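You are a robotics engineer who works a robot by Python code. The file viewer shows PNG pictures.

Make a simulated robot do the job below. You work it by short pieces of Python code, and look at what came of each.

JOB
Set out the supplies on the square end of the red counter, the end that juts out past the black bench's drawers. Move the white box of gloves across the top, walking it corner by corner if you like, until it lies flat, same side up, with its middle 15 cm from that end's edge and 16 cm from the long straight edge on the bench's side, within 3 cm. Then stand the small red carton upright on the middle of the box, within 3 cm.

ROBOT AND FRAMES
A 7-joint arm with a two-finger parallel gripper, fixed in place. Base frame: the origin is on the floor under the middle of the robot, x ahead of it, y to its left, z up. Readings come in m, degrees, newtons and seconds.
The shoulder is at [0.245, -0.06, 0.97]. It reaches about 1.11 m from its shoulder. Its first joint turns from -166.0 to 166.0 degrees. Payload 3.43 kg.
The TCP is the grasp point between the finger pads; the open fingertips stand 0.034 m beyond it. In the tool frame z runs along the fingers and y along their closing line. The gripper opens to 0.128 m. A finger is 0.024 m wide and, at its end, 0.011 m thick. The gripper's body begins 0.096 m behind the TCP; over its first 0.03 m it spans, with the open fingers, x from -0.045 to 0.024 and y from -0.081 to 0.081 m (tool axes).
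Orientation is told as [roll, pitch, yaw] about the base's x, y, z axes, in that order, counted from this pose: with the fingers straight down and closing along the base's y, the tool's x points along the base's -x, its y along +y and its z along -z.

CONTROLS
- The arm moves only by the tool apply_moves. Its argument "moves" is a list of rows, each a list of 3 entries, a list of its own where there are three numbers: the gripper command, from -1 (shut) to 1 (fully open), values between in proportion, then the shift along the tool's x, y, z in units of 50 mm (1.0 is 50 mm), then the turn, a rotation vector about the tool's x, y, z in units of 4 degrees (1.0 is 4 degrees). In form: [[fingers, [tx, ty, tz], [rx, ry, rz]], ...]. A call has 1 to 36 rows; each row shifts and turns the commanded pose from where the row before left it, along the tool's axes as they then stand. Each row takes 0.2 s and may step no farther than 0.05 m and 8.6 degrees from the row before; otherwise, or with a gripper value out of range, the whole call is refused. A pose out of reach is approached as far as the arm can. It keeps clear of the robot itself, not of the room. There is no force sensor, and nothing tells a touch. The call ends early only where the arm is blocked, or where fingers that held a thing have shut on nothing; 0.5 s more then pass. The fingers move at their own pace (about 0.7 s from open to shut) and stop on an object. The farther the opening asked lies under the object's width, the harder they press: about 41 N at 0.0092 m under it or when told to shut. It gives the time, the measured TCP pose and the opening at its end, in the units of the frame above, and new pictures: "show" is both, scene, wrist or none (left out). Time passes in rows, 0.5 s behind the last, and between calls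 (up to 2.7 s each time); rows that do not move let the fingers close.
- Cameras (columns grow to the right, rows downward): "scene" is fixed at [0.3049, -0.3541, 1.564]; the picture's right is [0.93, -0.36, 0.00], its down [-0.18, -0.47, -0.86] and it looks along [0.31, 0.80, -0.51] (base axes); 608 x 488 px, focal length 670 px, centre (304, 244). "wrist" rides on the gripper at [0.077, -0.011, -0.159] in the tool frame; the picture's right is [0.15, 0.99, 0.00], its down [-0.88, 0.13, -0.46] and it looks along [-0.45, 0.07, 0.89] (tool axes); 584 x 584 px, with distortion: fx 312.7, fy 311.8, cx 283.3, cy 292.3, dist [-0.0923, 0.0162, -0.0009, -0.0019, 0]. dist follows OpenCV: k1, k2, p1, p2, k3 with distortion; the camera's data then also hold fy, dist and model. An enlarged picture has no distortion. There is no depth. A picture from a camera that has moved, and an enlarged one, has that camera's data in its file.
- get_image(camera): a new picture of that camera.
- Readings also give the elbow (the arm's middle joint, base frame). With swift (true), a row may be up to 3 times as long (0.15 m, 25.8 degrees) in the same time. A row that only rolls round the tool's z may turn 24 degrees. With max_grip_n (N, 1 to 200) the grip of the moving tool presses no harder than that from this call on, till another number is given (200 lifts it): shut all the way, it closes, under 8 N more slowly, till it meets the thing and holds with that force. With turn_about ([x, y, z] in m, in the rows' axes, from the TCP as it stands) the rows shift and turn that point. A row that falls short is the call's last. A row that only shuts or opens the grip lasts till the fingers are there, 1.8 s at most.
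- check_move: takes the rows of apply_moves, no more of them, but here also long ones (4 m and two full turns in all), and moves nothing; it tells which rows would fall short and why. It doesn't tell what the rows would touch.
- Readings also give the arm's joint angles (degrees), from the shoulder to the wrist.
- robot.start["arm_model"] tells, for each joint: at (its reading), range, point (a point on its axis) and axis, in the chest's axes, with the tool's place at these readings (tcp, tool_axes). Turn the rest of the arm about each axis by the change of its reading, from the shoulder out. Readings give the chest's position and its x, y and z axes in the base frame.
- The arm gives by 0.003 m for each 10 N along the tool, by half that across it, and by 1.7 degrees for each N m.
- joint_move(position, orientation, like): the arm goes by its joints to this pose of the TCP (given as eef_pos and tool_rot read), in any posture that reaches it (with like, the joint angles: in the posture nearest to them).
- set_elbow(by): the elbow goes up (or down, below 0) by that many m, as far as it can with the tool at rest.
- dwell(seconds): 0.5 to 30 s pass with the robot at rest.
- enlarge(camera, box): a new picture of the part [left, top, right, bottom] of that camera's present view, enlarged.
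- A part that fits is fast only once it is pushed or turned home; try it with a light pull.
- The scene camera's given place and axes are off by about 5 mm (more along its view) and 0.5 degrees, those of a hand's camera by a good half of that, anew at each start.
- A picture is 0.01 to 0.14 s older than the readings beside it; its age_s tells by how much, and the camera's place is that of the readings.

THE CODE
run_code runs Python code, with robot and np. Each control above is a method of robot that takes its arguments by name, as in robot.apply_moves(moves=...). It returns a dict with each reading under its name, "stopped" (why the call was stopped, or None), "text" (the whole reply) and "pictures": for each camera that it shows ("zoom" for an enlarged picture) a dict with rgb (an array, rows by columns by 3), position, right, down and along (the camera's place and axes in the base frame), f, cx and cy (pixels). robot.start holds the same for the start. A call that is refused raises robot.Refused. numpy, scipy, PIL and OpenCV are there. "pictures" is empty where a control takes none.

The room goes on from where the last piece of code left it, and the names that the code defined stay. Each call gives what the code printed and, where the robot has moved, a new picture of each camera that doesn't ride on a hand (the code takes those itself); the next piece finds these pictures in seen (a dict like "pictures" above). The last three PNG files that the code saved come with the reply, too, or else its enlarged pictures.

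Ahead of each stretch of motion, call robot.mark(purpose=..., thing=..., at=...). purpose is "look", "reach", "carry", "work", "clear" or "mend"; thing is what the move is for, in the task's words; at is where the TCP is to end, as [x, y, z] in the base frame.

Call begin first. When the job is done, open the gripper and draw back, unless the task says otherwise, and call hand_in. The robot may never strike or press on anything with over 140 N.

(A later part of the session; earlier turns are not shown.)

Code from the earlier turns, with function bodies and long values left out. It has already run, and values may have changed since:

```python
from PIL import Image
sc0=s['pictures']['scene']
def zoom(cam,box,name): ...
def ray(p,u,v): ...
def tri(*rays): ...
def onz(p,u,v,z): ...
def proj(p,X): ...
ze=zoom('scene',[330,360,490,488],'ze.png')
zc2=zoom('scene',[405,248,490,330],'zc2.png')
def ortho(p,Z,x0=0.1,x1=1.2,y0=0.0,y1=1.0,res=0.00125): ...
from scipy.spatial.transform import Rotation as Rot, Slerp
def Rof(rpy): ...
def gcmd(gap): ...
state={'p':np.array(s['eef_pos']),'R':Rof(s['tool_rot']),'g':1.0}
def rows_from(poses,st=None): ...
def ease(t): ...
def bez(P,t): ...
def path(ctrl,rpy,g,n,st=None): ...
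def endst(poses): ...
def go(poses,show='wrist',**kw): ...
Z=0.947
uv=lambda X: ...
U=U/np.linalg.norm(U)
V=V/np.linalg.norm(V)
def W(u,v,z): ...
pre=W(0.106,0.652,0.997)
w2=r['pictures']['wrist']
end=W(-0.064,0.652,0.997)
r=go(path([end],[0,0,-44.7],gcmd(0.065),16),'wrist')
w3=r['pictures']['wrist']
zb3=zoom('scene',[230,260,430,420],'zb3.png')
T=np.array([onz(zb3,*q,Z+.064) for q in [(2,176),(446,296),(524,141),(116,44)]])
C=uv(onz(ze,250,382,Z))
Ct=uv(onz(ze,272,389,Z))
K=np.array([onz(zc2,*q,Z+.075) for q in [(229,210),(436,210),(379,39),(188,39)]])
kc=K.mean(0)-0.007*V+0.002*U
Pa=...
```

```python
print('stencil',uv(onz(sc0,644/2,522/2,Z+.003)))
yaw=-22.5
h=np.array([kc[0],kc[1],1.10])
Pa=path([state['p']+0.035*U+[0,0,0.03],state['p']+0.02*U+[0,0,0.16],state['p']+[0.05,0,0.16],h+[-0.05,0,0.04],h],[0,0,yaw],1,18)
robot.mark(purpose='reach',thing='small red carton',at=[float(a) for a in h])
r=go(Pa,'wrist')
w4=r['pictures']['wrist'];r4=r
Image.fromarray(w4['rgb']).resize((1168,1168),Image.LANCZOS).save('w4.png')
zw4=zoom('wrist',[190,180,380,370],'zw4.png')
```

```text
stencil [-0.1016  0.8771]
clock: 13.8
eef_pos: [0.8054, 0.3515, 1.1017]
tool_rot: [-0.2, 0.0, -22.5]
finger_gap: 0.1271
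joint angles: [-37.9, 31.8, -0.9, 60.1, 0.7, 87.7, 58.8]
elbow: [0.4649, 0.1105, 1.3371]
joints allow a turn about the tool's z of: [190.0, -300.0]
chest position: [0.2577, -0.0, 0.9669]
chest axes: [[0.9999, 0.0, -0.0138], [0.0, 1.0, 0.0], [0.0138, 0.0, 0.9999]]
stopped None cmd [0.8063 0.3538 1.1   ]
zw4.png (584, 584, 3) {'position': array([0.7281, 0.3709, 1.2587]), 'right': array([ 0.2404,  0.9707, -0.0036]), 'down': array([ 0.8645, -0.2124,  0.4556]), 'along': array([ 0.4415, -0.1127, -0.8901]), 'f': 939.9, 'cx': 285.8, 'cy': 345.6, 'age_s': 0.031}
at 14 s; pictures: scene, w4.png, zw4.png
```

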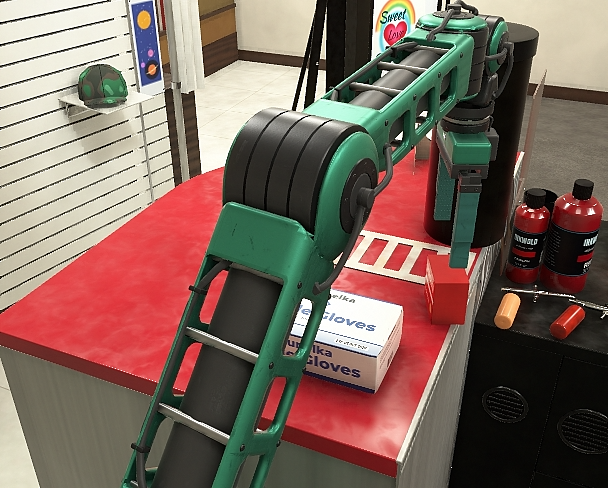

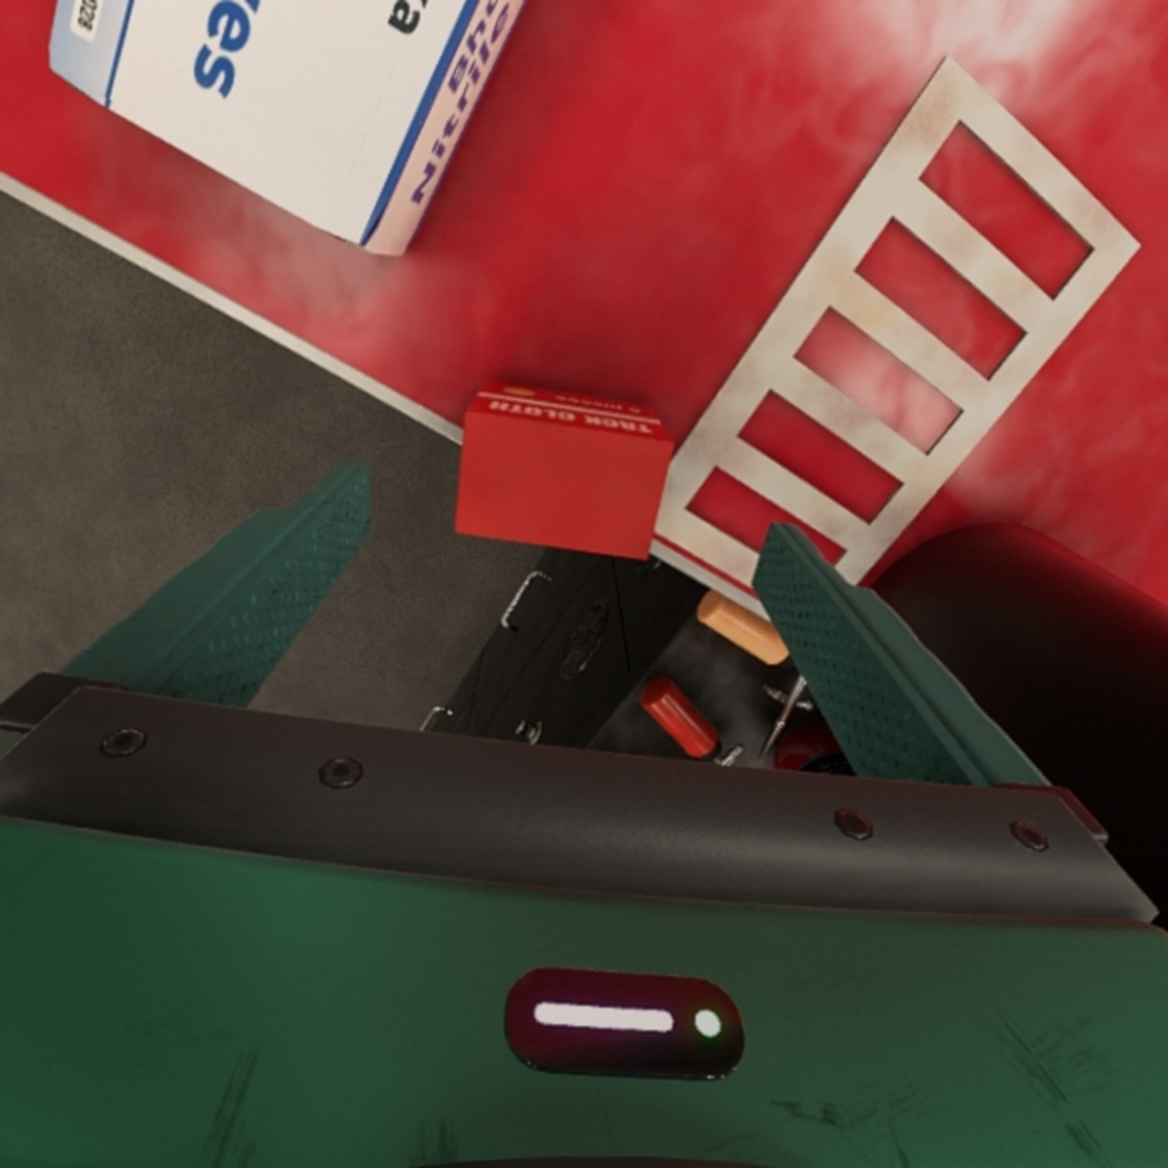

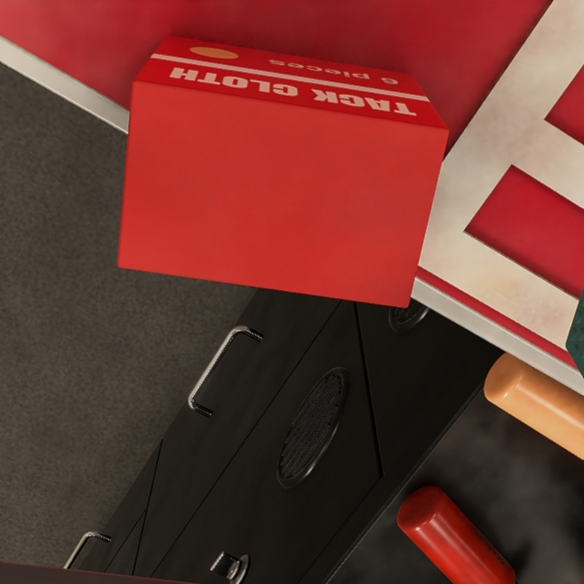

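```python
cw=[(133,81),(118,266),(409,307),(449,128)];cs=[(229,210),(436,210),(379,39),(188,39)]
for a,b in zip(cw,cs): print(tri(ray(zw4,*a),ray(zc2,*b)))
for H in (0.07,0.075):
    K=np.array([onz(zw4,*q,Z+H) for q in cw]);print(H,K,K.mean(0),np.linalg.norm(K-np.roll(K,1,0),axis=1))
    d=K[3]-K[0]+K[2]-K[1];print(np.degrees(np.arctan2(d[1],d[0]))-90)
print('bottom',onz(zw4,168,36,Z),onz(zw4,414,76,Z))
f=lambda u,v,z:onz(w4,(u-.5)/2,(v-.5)/2,z)
print('box end',uv([f(50,66,Z+.064),f(362,246,Z+.064),f(402,255,Z)]))
print('edge red',uv([f(0,172,Z),f(461,428,Z)]),'trim',uv([f(0,188,Z),f(461,445,Z)]))
print('stencil',uv(f(947,56,Z+.003)),tri(ray(w4,473.2,27.8),ray(w3,793/1.5,503/1.5)))
```

```text
(array([0.766 , 0.3222, 1.0282]), [np.float64(0.002083430110567484), np.float64(0.002083430110567511)])
(array([0.8114, 0.3032, 1.0284]), [np.float64(0.002524325592194527), np.float64(0.0025243255921946085)])
(array([0.8417, 0.3759, 1.0283]), [np.float64(0.0026441042336759544), np.float64(0.0026441042336759887)])
(array([0.7959, 0.394 , 1.0287]), [np.float64(0.002668658675865452), np.float64(0.0026686586758655206)])
0.07 [[0.7659 0.3209 1.017 ]
 [0.8128 0.3011 1.017 ]
 [0.8444 0.3771 1.017 ]
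 [0.7968 0.3964 1.017 ]] [0.805  0.3489 1.017 ] [0.0816 0.051  0.0823 0.0514]
-22.408807699143352
0.075 [[0.7651 0.3219 1.022 ]
 [0.8111 0.3025 1.022 ]
 [0.842  0.377  1.022 ]
 [0.7954 0.3959 1.022 ]] [0.8034 0.3493 1.022 ] [0.0799 0.0499 0.0806 0.0503]
-22.408807699143352
bottom [0.7661 0.3216 0.947 ] [0.7972 0.3955 0.947 ]
box end [[-0.2854  0.5898]
 [-0.2855  0.7073]
 [-0.2876  0.707 ]]
edge red [[-0.3445  0.5294]
 [-0.3448  0.7661]] trim [[-0.3511  0.5306]
 [-0.3525  0.77  ]]
stencil [-0.0997  0.8652] (array([0.6801, 0.5443, 0.951 ]), [np.float64(0.0006465097183536225), np.float64(0.0006465097183537806)])
at 14 s; pictures: none, as the robot has not moved
```

```python
gp=np.array([0.805,0.351,0.998])
robot.mark(purpose='reach',thing='small red carton',at=[float(a) for a in gp])
Pb=path([gp],[0,0,-22.4],1,7)
Pb+=[(gp,Pb[-1][1],-1.0)]
r=go(Pb,'wrist',max_grip_n=15)
w5=r['pictures']['wrist'];r5=r
Image.fromarray(w5['rgb']).resize((876,876),Image.LANCZOS).save('w5.png')
zc5=zoom('scene',[385,225,515,345],'zc5.png')
```

```text
clock: 19.8
eef_pos: [0.8027, 0.3509, 0.9997]
tool_rot: [-0.1, -0.1, -22.5]
finger_gap: 0.079
joint angles: [-37.6, 32.3, -0.2, 73.7, 2.1, 73.4, 58.0]
elbow: [0.467, 0.1082, 1.3369]
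joints allow a turn about the tool's z of: [170.0, -290.0]
chest position: [0.2576, -0.0001, 0.9669]
chest axes: [[0.9999, 0.0, -0.0138], [0.0, 1.0, 0.0], [0.0138, 0.0, 0.9999]]
stopped None cmd [0.805 0.351 0.998]
zc5.png (488, 608, 3) {'position': array([ 0.3049, -0.3541,  1.564 ]), 'right': array([ 0.9322, -0.3619,  0.    ]), 'down': array([-0.1838, -0.4736, -0.8614]), 'along': array([ 0.3117,  0.803 , -0.508 ]), 'f': 2726.2, 'cx': -289.7, 'cy': 77.3, 'age_s': 0.047}
at 20 s; pictures: scene, w5.png, zc5.png
```

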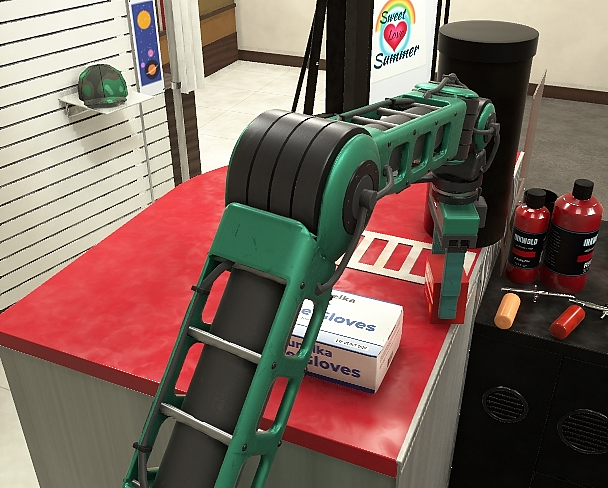

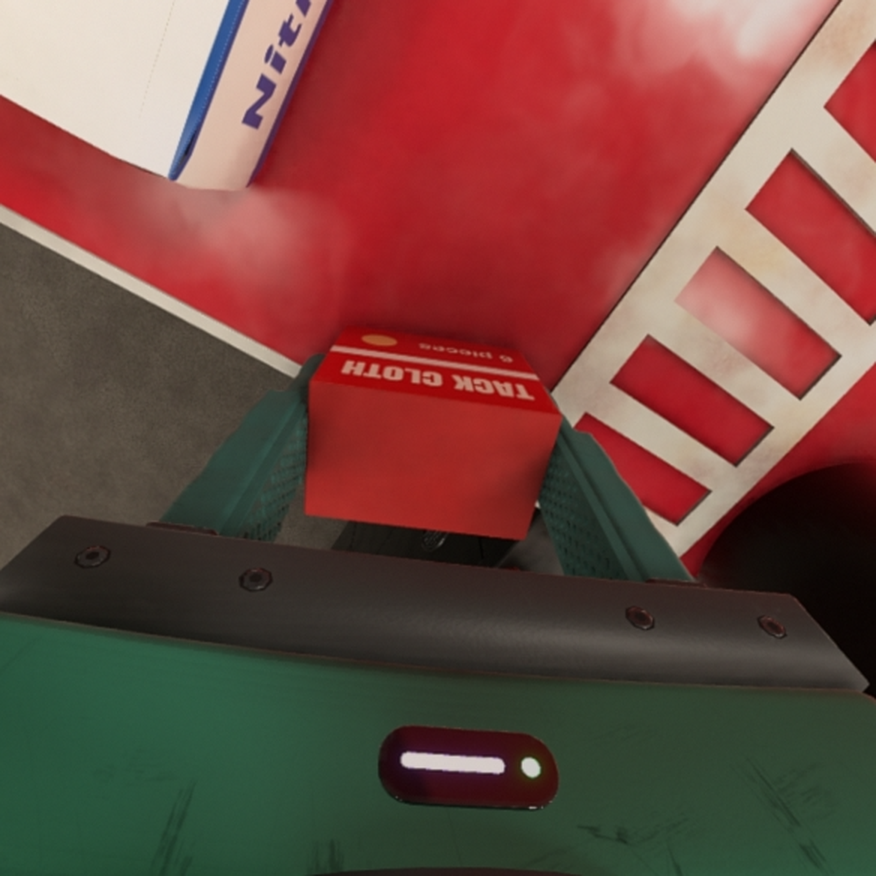

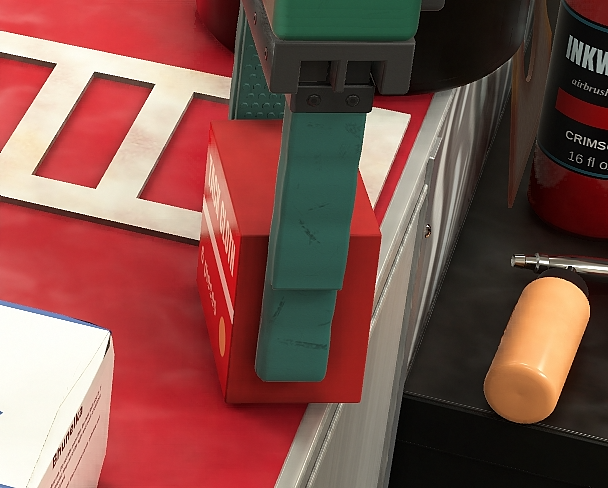

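```python
pl=W(-0.181,0.651,0.998+0.0645)
Pc=path([gp+[0,0,0.10],gp+[0,0,0.15],pl+[0,0,0.09],pl+[0,0,0.04],pl],[0,0,-44.7],-1,20)
# finish the turn before touching down, and start it only once lifted
sl=Slerp([0,1],Rot.from_matrix([state['R'],Rof([0,0,-44.7])]))
Pc=[(p,sl(ease(np.clip((i+1-3)/13,0,1))).as_matrix(),-1.0) for i,(p,_,_) in enumerate(Pc)]
A=np.array([np.r_[uv(a[0]),a[0][2]-0.998] for a in Pc]);print(A)
ok=all(a[2]>0.085 for a in A if 0.67<a[1]<0.79)
c=robot.check_move(moves=rows_from(Pc))['text'];print(ok,c)
if ok and 'every row' in c:
    robot.mark(purpose='carry',thing='small red carton',at=[float(a) for a in pl])
    r=go(Pc,'wrist')
    w6=r['pictures']['wrist'];r6=r
    Image.fromarray(w6['rgb']).resize((1168,1168),Image.LANCZOS).save('w6.png')
    zc6=zoom('scene',[240,220,420,400],'zc6.png')
```

```text
[[-0.3245  0.816   0.0021]
 [-0.3245  0.816   0.0083]
 [-0.3244  0.816   0.0186]
 [-0.3241  0.8155  0.0325]
 [-0.3228  0.8141  0.0497]
 [-0.3195  0.8103  0.0694]
 [-0.3123  0.8021  0.0893]
 [-0.3007  0.7887  0.1063]
 [-0.2857  0.7714  0.1185]
 [-0.2689  0.7522  0.1259]
 [-0.2516  0.7322  0.1292]
 [-0.2346  0.7127  0.129 ]
 [-0.2186  0.6942  0.1256]
 [-0.2043  0.6778  0.1188]
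 [-0.1928  0.6646  0.1087]
 [-0.1853  0.6559  0.0959]
 [-0.1819  0.6521  0.083 ]
 [-0.1811  0.6511  0.0728]
 [-0.181   0.651   0.0666]
 [-0.181   0.651   0.0645]]
True every row is in reach
clock: 24.5
eef_pos: [0.5847, 0.333, 1.0649]
tool_rot: [0.0, 0.2, -44.8]
finger_gap: 0.079
joint angles: [-39.8, 9.2, 14.0, 99.6, 8.2, 70.8, 90.5]
elbow: [0.3242, 0.0205, 1.4149]
joints allow a turn about the tool's z of: [120.0, -300.0]
chest position: [0.2575, -0.0001, 0.967]
chest axes: [[0.9999, 0.0, -0.0136], [0.0, 1.0, 0.0001], [0.0136, -0.0001, 0.9999]]
stopped None cmd [0.5869 0.3348 1.0625]
zc6.png (488, 608, 3) {'position': array([ 0.3049, -0.3541,  1.564 ]), 'right': array([ 0.9322, -0.3619,  0.    ]), 'down': array([-0.1838, -0.4736, -0.8614]), 'along': array([ 0.3117,  0.803 , -0.508 ]), 'f': 1817.5, 'cx': 233.5, 'cy': 65.1, 'age_s': 0.028}
at 24 s; pictures: scene, w6.png, zc6.png
```

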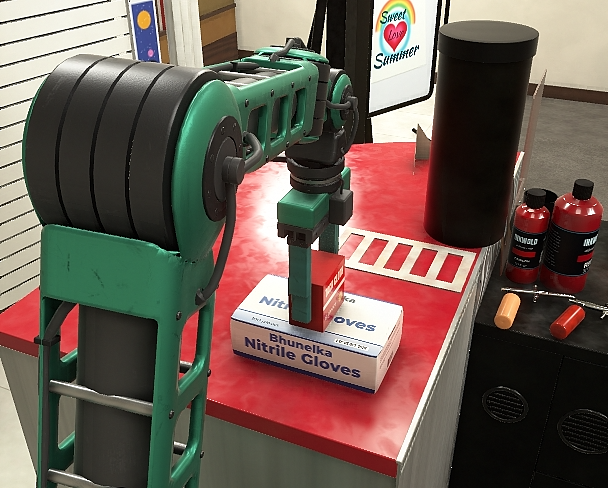

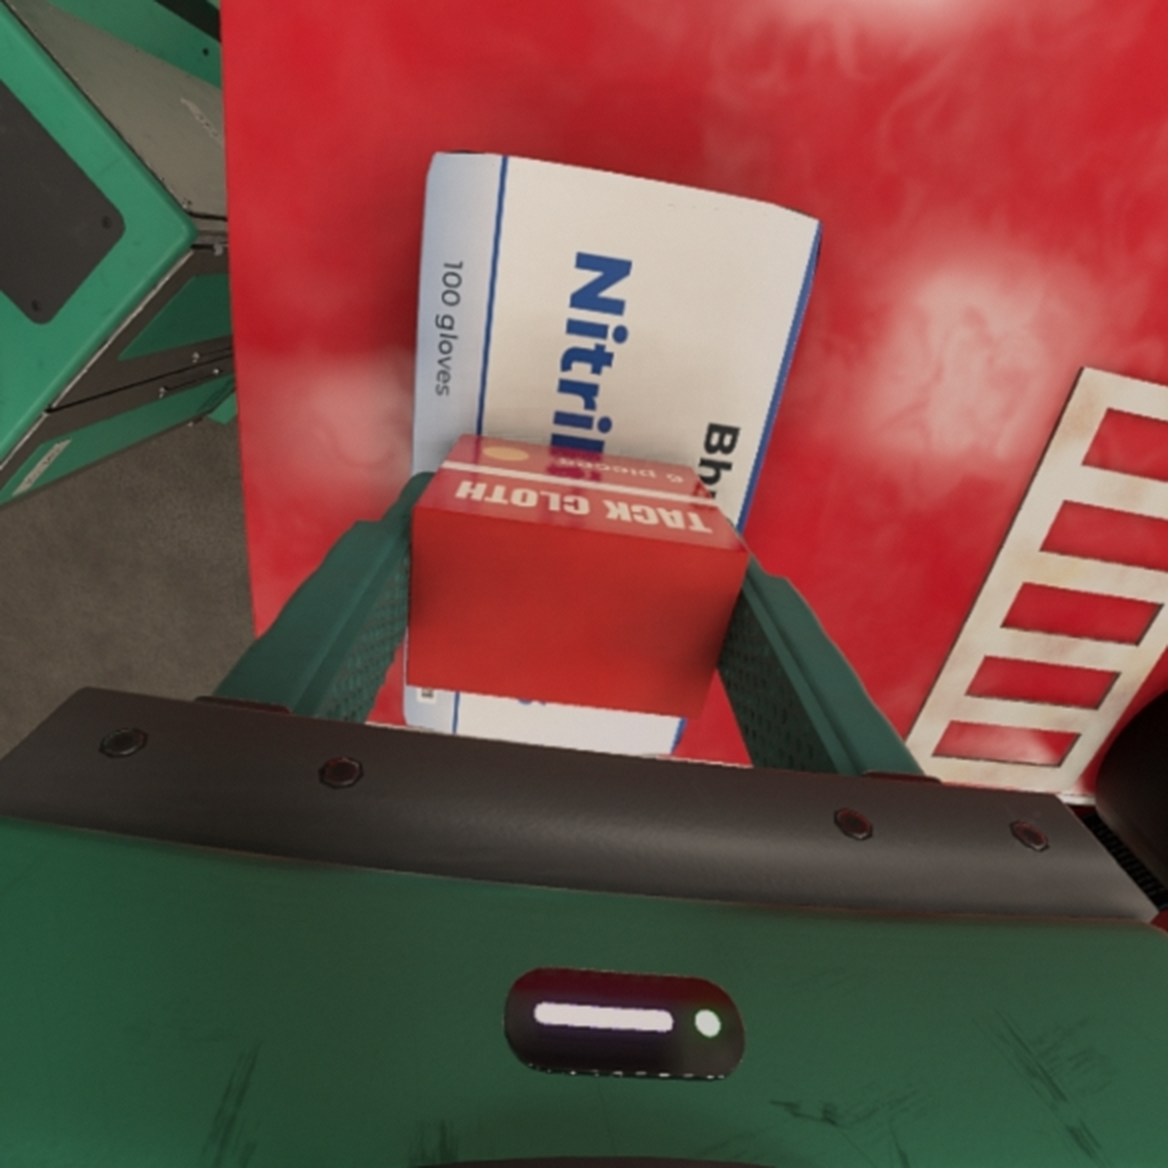

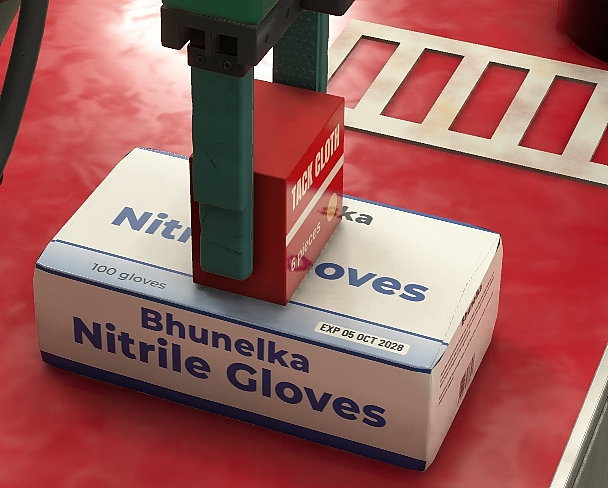

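```python
print('scene carton bottom',uv([onz(zc6,*q,Z+.064) for q in [(194,283),(287,305),(343,221)]]))
print('scene box',uv([onz(zc6,*q,Z+.064) for q in [(35,265),(431,373),(501,234),(136,147)]]))
f=lambda u,v,z:onz(w6,(u-.5)/2,(v-.5)/2,z)
print('wrist carton bottom',uv([f(461,435,Z+.064),f(692,467,Z+.064)]))
print('wrist box',uv([f(433,153,Z+.064),f(822,220,Z+.064),f(405,720,Z+.064),f(678,752,Z+.064)]))
print('end edge',uv([f(220,10,Z),f(254,630,Z)]))
```

```text
scene carton bottom [[-0.1586  0.6193]
 [-0.2076  0.6214]
 [-0.2079  0.6986]]
scene box [[-0.0788  0.6007]
 [-0.2882  0.601 ]
 [-0.2869  0.7204]
 [-0.0774  0.719 ]]
wrist carton bottom [[-0.1581  0.6075]
 [-0.1576  0.6875]]
wrist box [[-0.0762  0.5928]
 [-0.0756  0.7096]
 [-0.2838  0.5921]
 [-0.2844  0.712 ]]
end edge [[-0.0307  0.5001]
 [-0.2914  0.4983]]
at 24 s; pictures: none, as the robot has not moved
```

```python
pl2=pl-[0,0,0.002]
robot.mark(purpose='carry',thing='small red carton',at=[float(a) for a in pl2])
r=go([(pl2,state['R'],-1.0)],'none')
up=pl2+[0,0,0.19]+0.05*U
robot.mark(purpose='clear',thing='small red carton',at=[float(a) for a in up])
Po=[(pl2,state['R'],1.0)]
Po+=path([pl2+[0,0,0.10],pl2+[0,0,0.15],up],[0,0,-44.7],1.0,10,endst(Po))
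r=go(Po,'wrist')
w7=r['pictures']['wrist']
Image.fromarray(w7['rgb']).resize((1168,1168),Image.LANCZOS).save('w7.png')
zc7=zoom('scene',[240,220,420,400],'zc7.png')
```

```text
clock: 24.8
eef_pos: [0.5848, 0.333, 1.0646]
tool_rot: [0.0, 0.2, -44.8]
finger_gap: 0.079
joint angles: [-39.6, 9.2, 14.0, 99.6, 8.0, 70.7, 90.6]
elbow: [0.3242, 0.0205, 1.4149]
joints allow a turn about the tool's z of: [120.0, -300.0]
chest position: [0.2574, -0.0002, 0.967]
chest axes: [[0.9999, 0.0, -0.0135], [0.0, 1.0, 0.0001], [0.0135, -0.0001, 0.9999]]
stopped None cmd [0.5869 0.3348 1.0605]
clock: 27.8
eef_pos: [0.5502, 0.3679, 1.2513]
tool_rot: [0.0, 0.2, -44.8]
finger_gap: 0.1277
joint angles: [-67.6, 10.4, -11.7, 71.6, 12.0, 97.9, 89.0]
elbow: [0.3003, 0.0494, 1.4105]
joints allow a turn about the tool's z of: [140.0, -340.0]
chest position: [0.2576, -0.0, 0.967]
chest axes: [[0.9999, 0.0, -0.0137], [0.0, 1.0, -0.0001], [0.0137, 0.0001, 0.9999]]
stopped None cmd [0.5514 0.37   1.2505]
zc7.png (488, 608, 3) {'position': array([ 0.3049, -0.3541,  1.564 ]), 'right': array([ 0.9322, -0.3619,  0.    ]), 'down': array([-0.1838, -0.4736, -0.8614]), 'along': array([ 0.3117,  0.803 , -0.508 ]), 'f': 1817.5, 'cx': 233.5, 'cy': 65.1, 'age_s': 0.054}
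at 28 s; pictures: scene, w7.png, zc7.png
```

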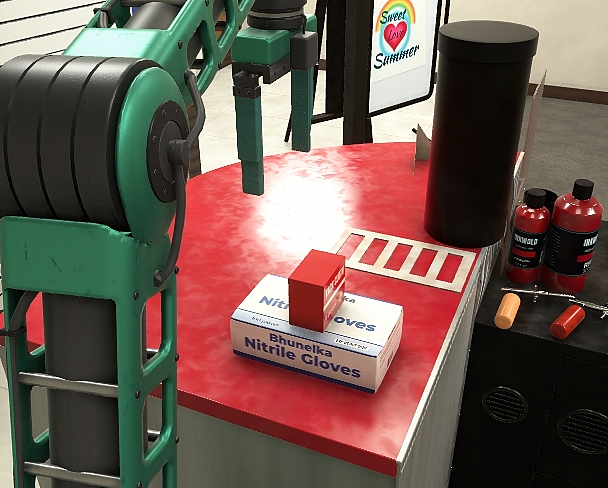

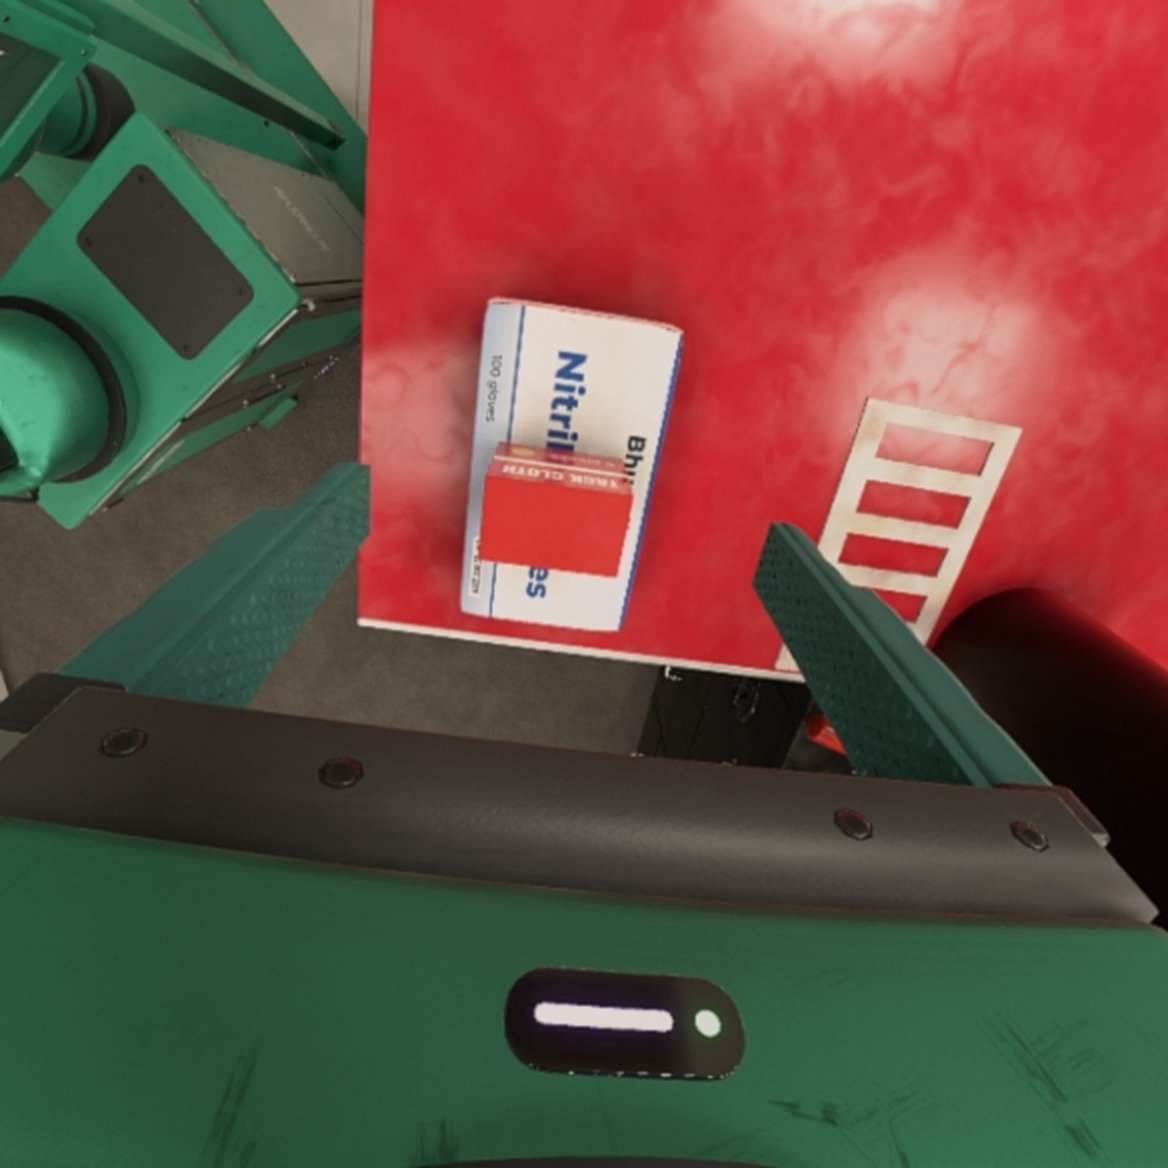

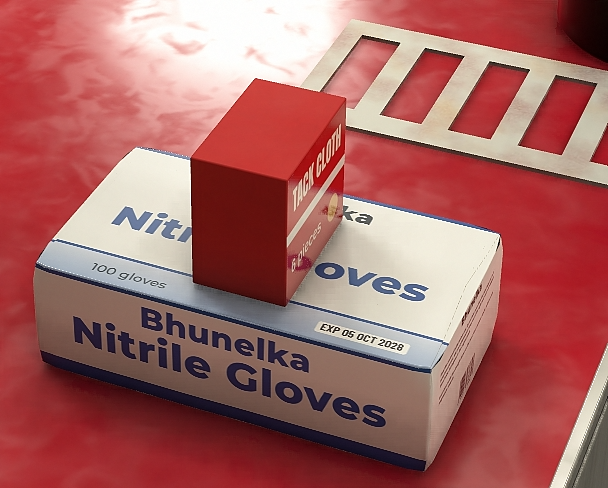

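```python
f=lambda u,v,z:onz(w7,(u-.5)/2,(v-.5)/2,z)
b=uv([f(*q,Z+.064) for q in [(488,302),(683,333),(621,631),(461,612)]]).mean(0)
k=uv([f(*q,Z+.064+.072) for q in [(486,474),(633,495),(617,577),(479,560)]]).mean(0)
print('box from corner (red, trim)',b-uv(f(359,618,Z)),b-uv(f(359,625,Z)),'carton off box middle',k-b)
```

```text
box from corner (red, trim) [0.1632 0.1533] [0.1703 0.1534] carton off box middle [-0.0023 -0.0034]
at 28 s; pictures: none, as the robot has not moved
```

Request:
hand_in()

```text
Handed in.
```

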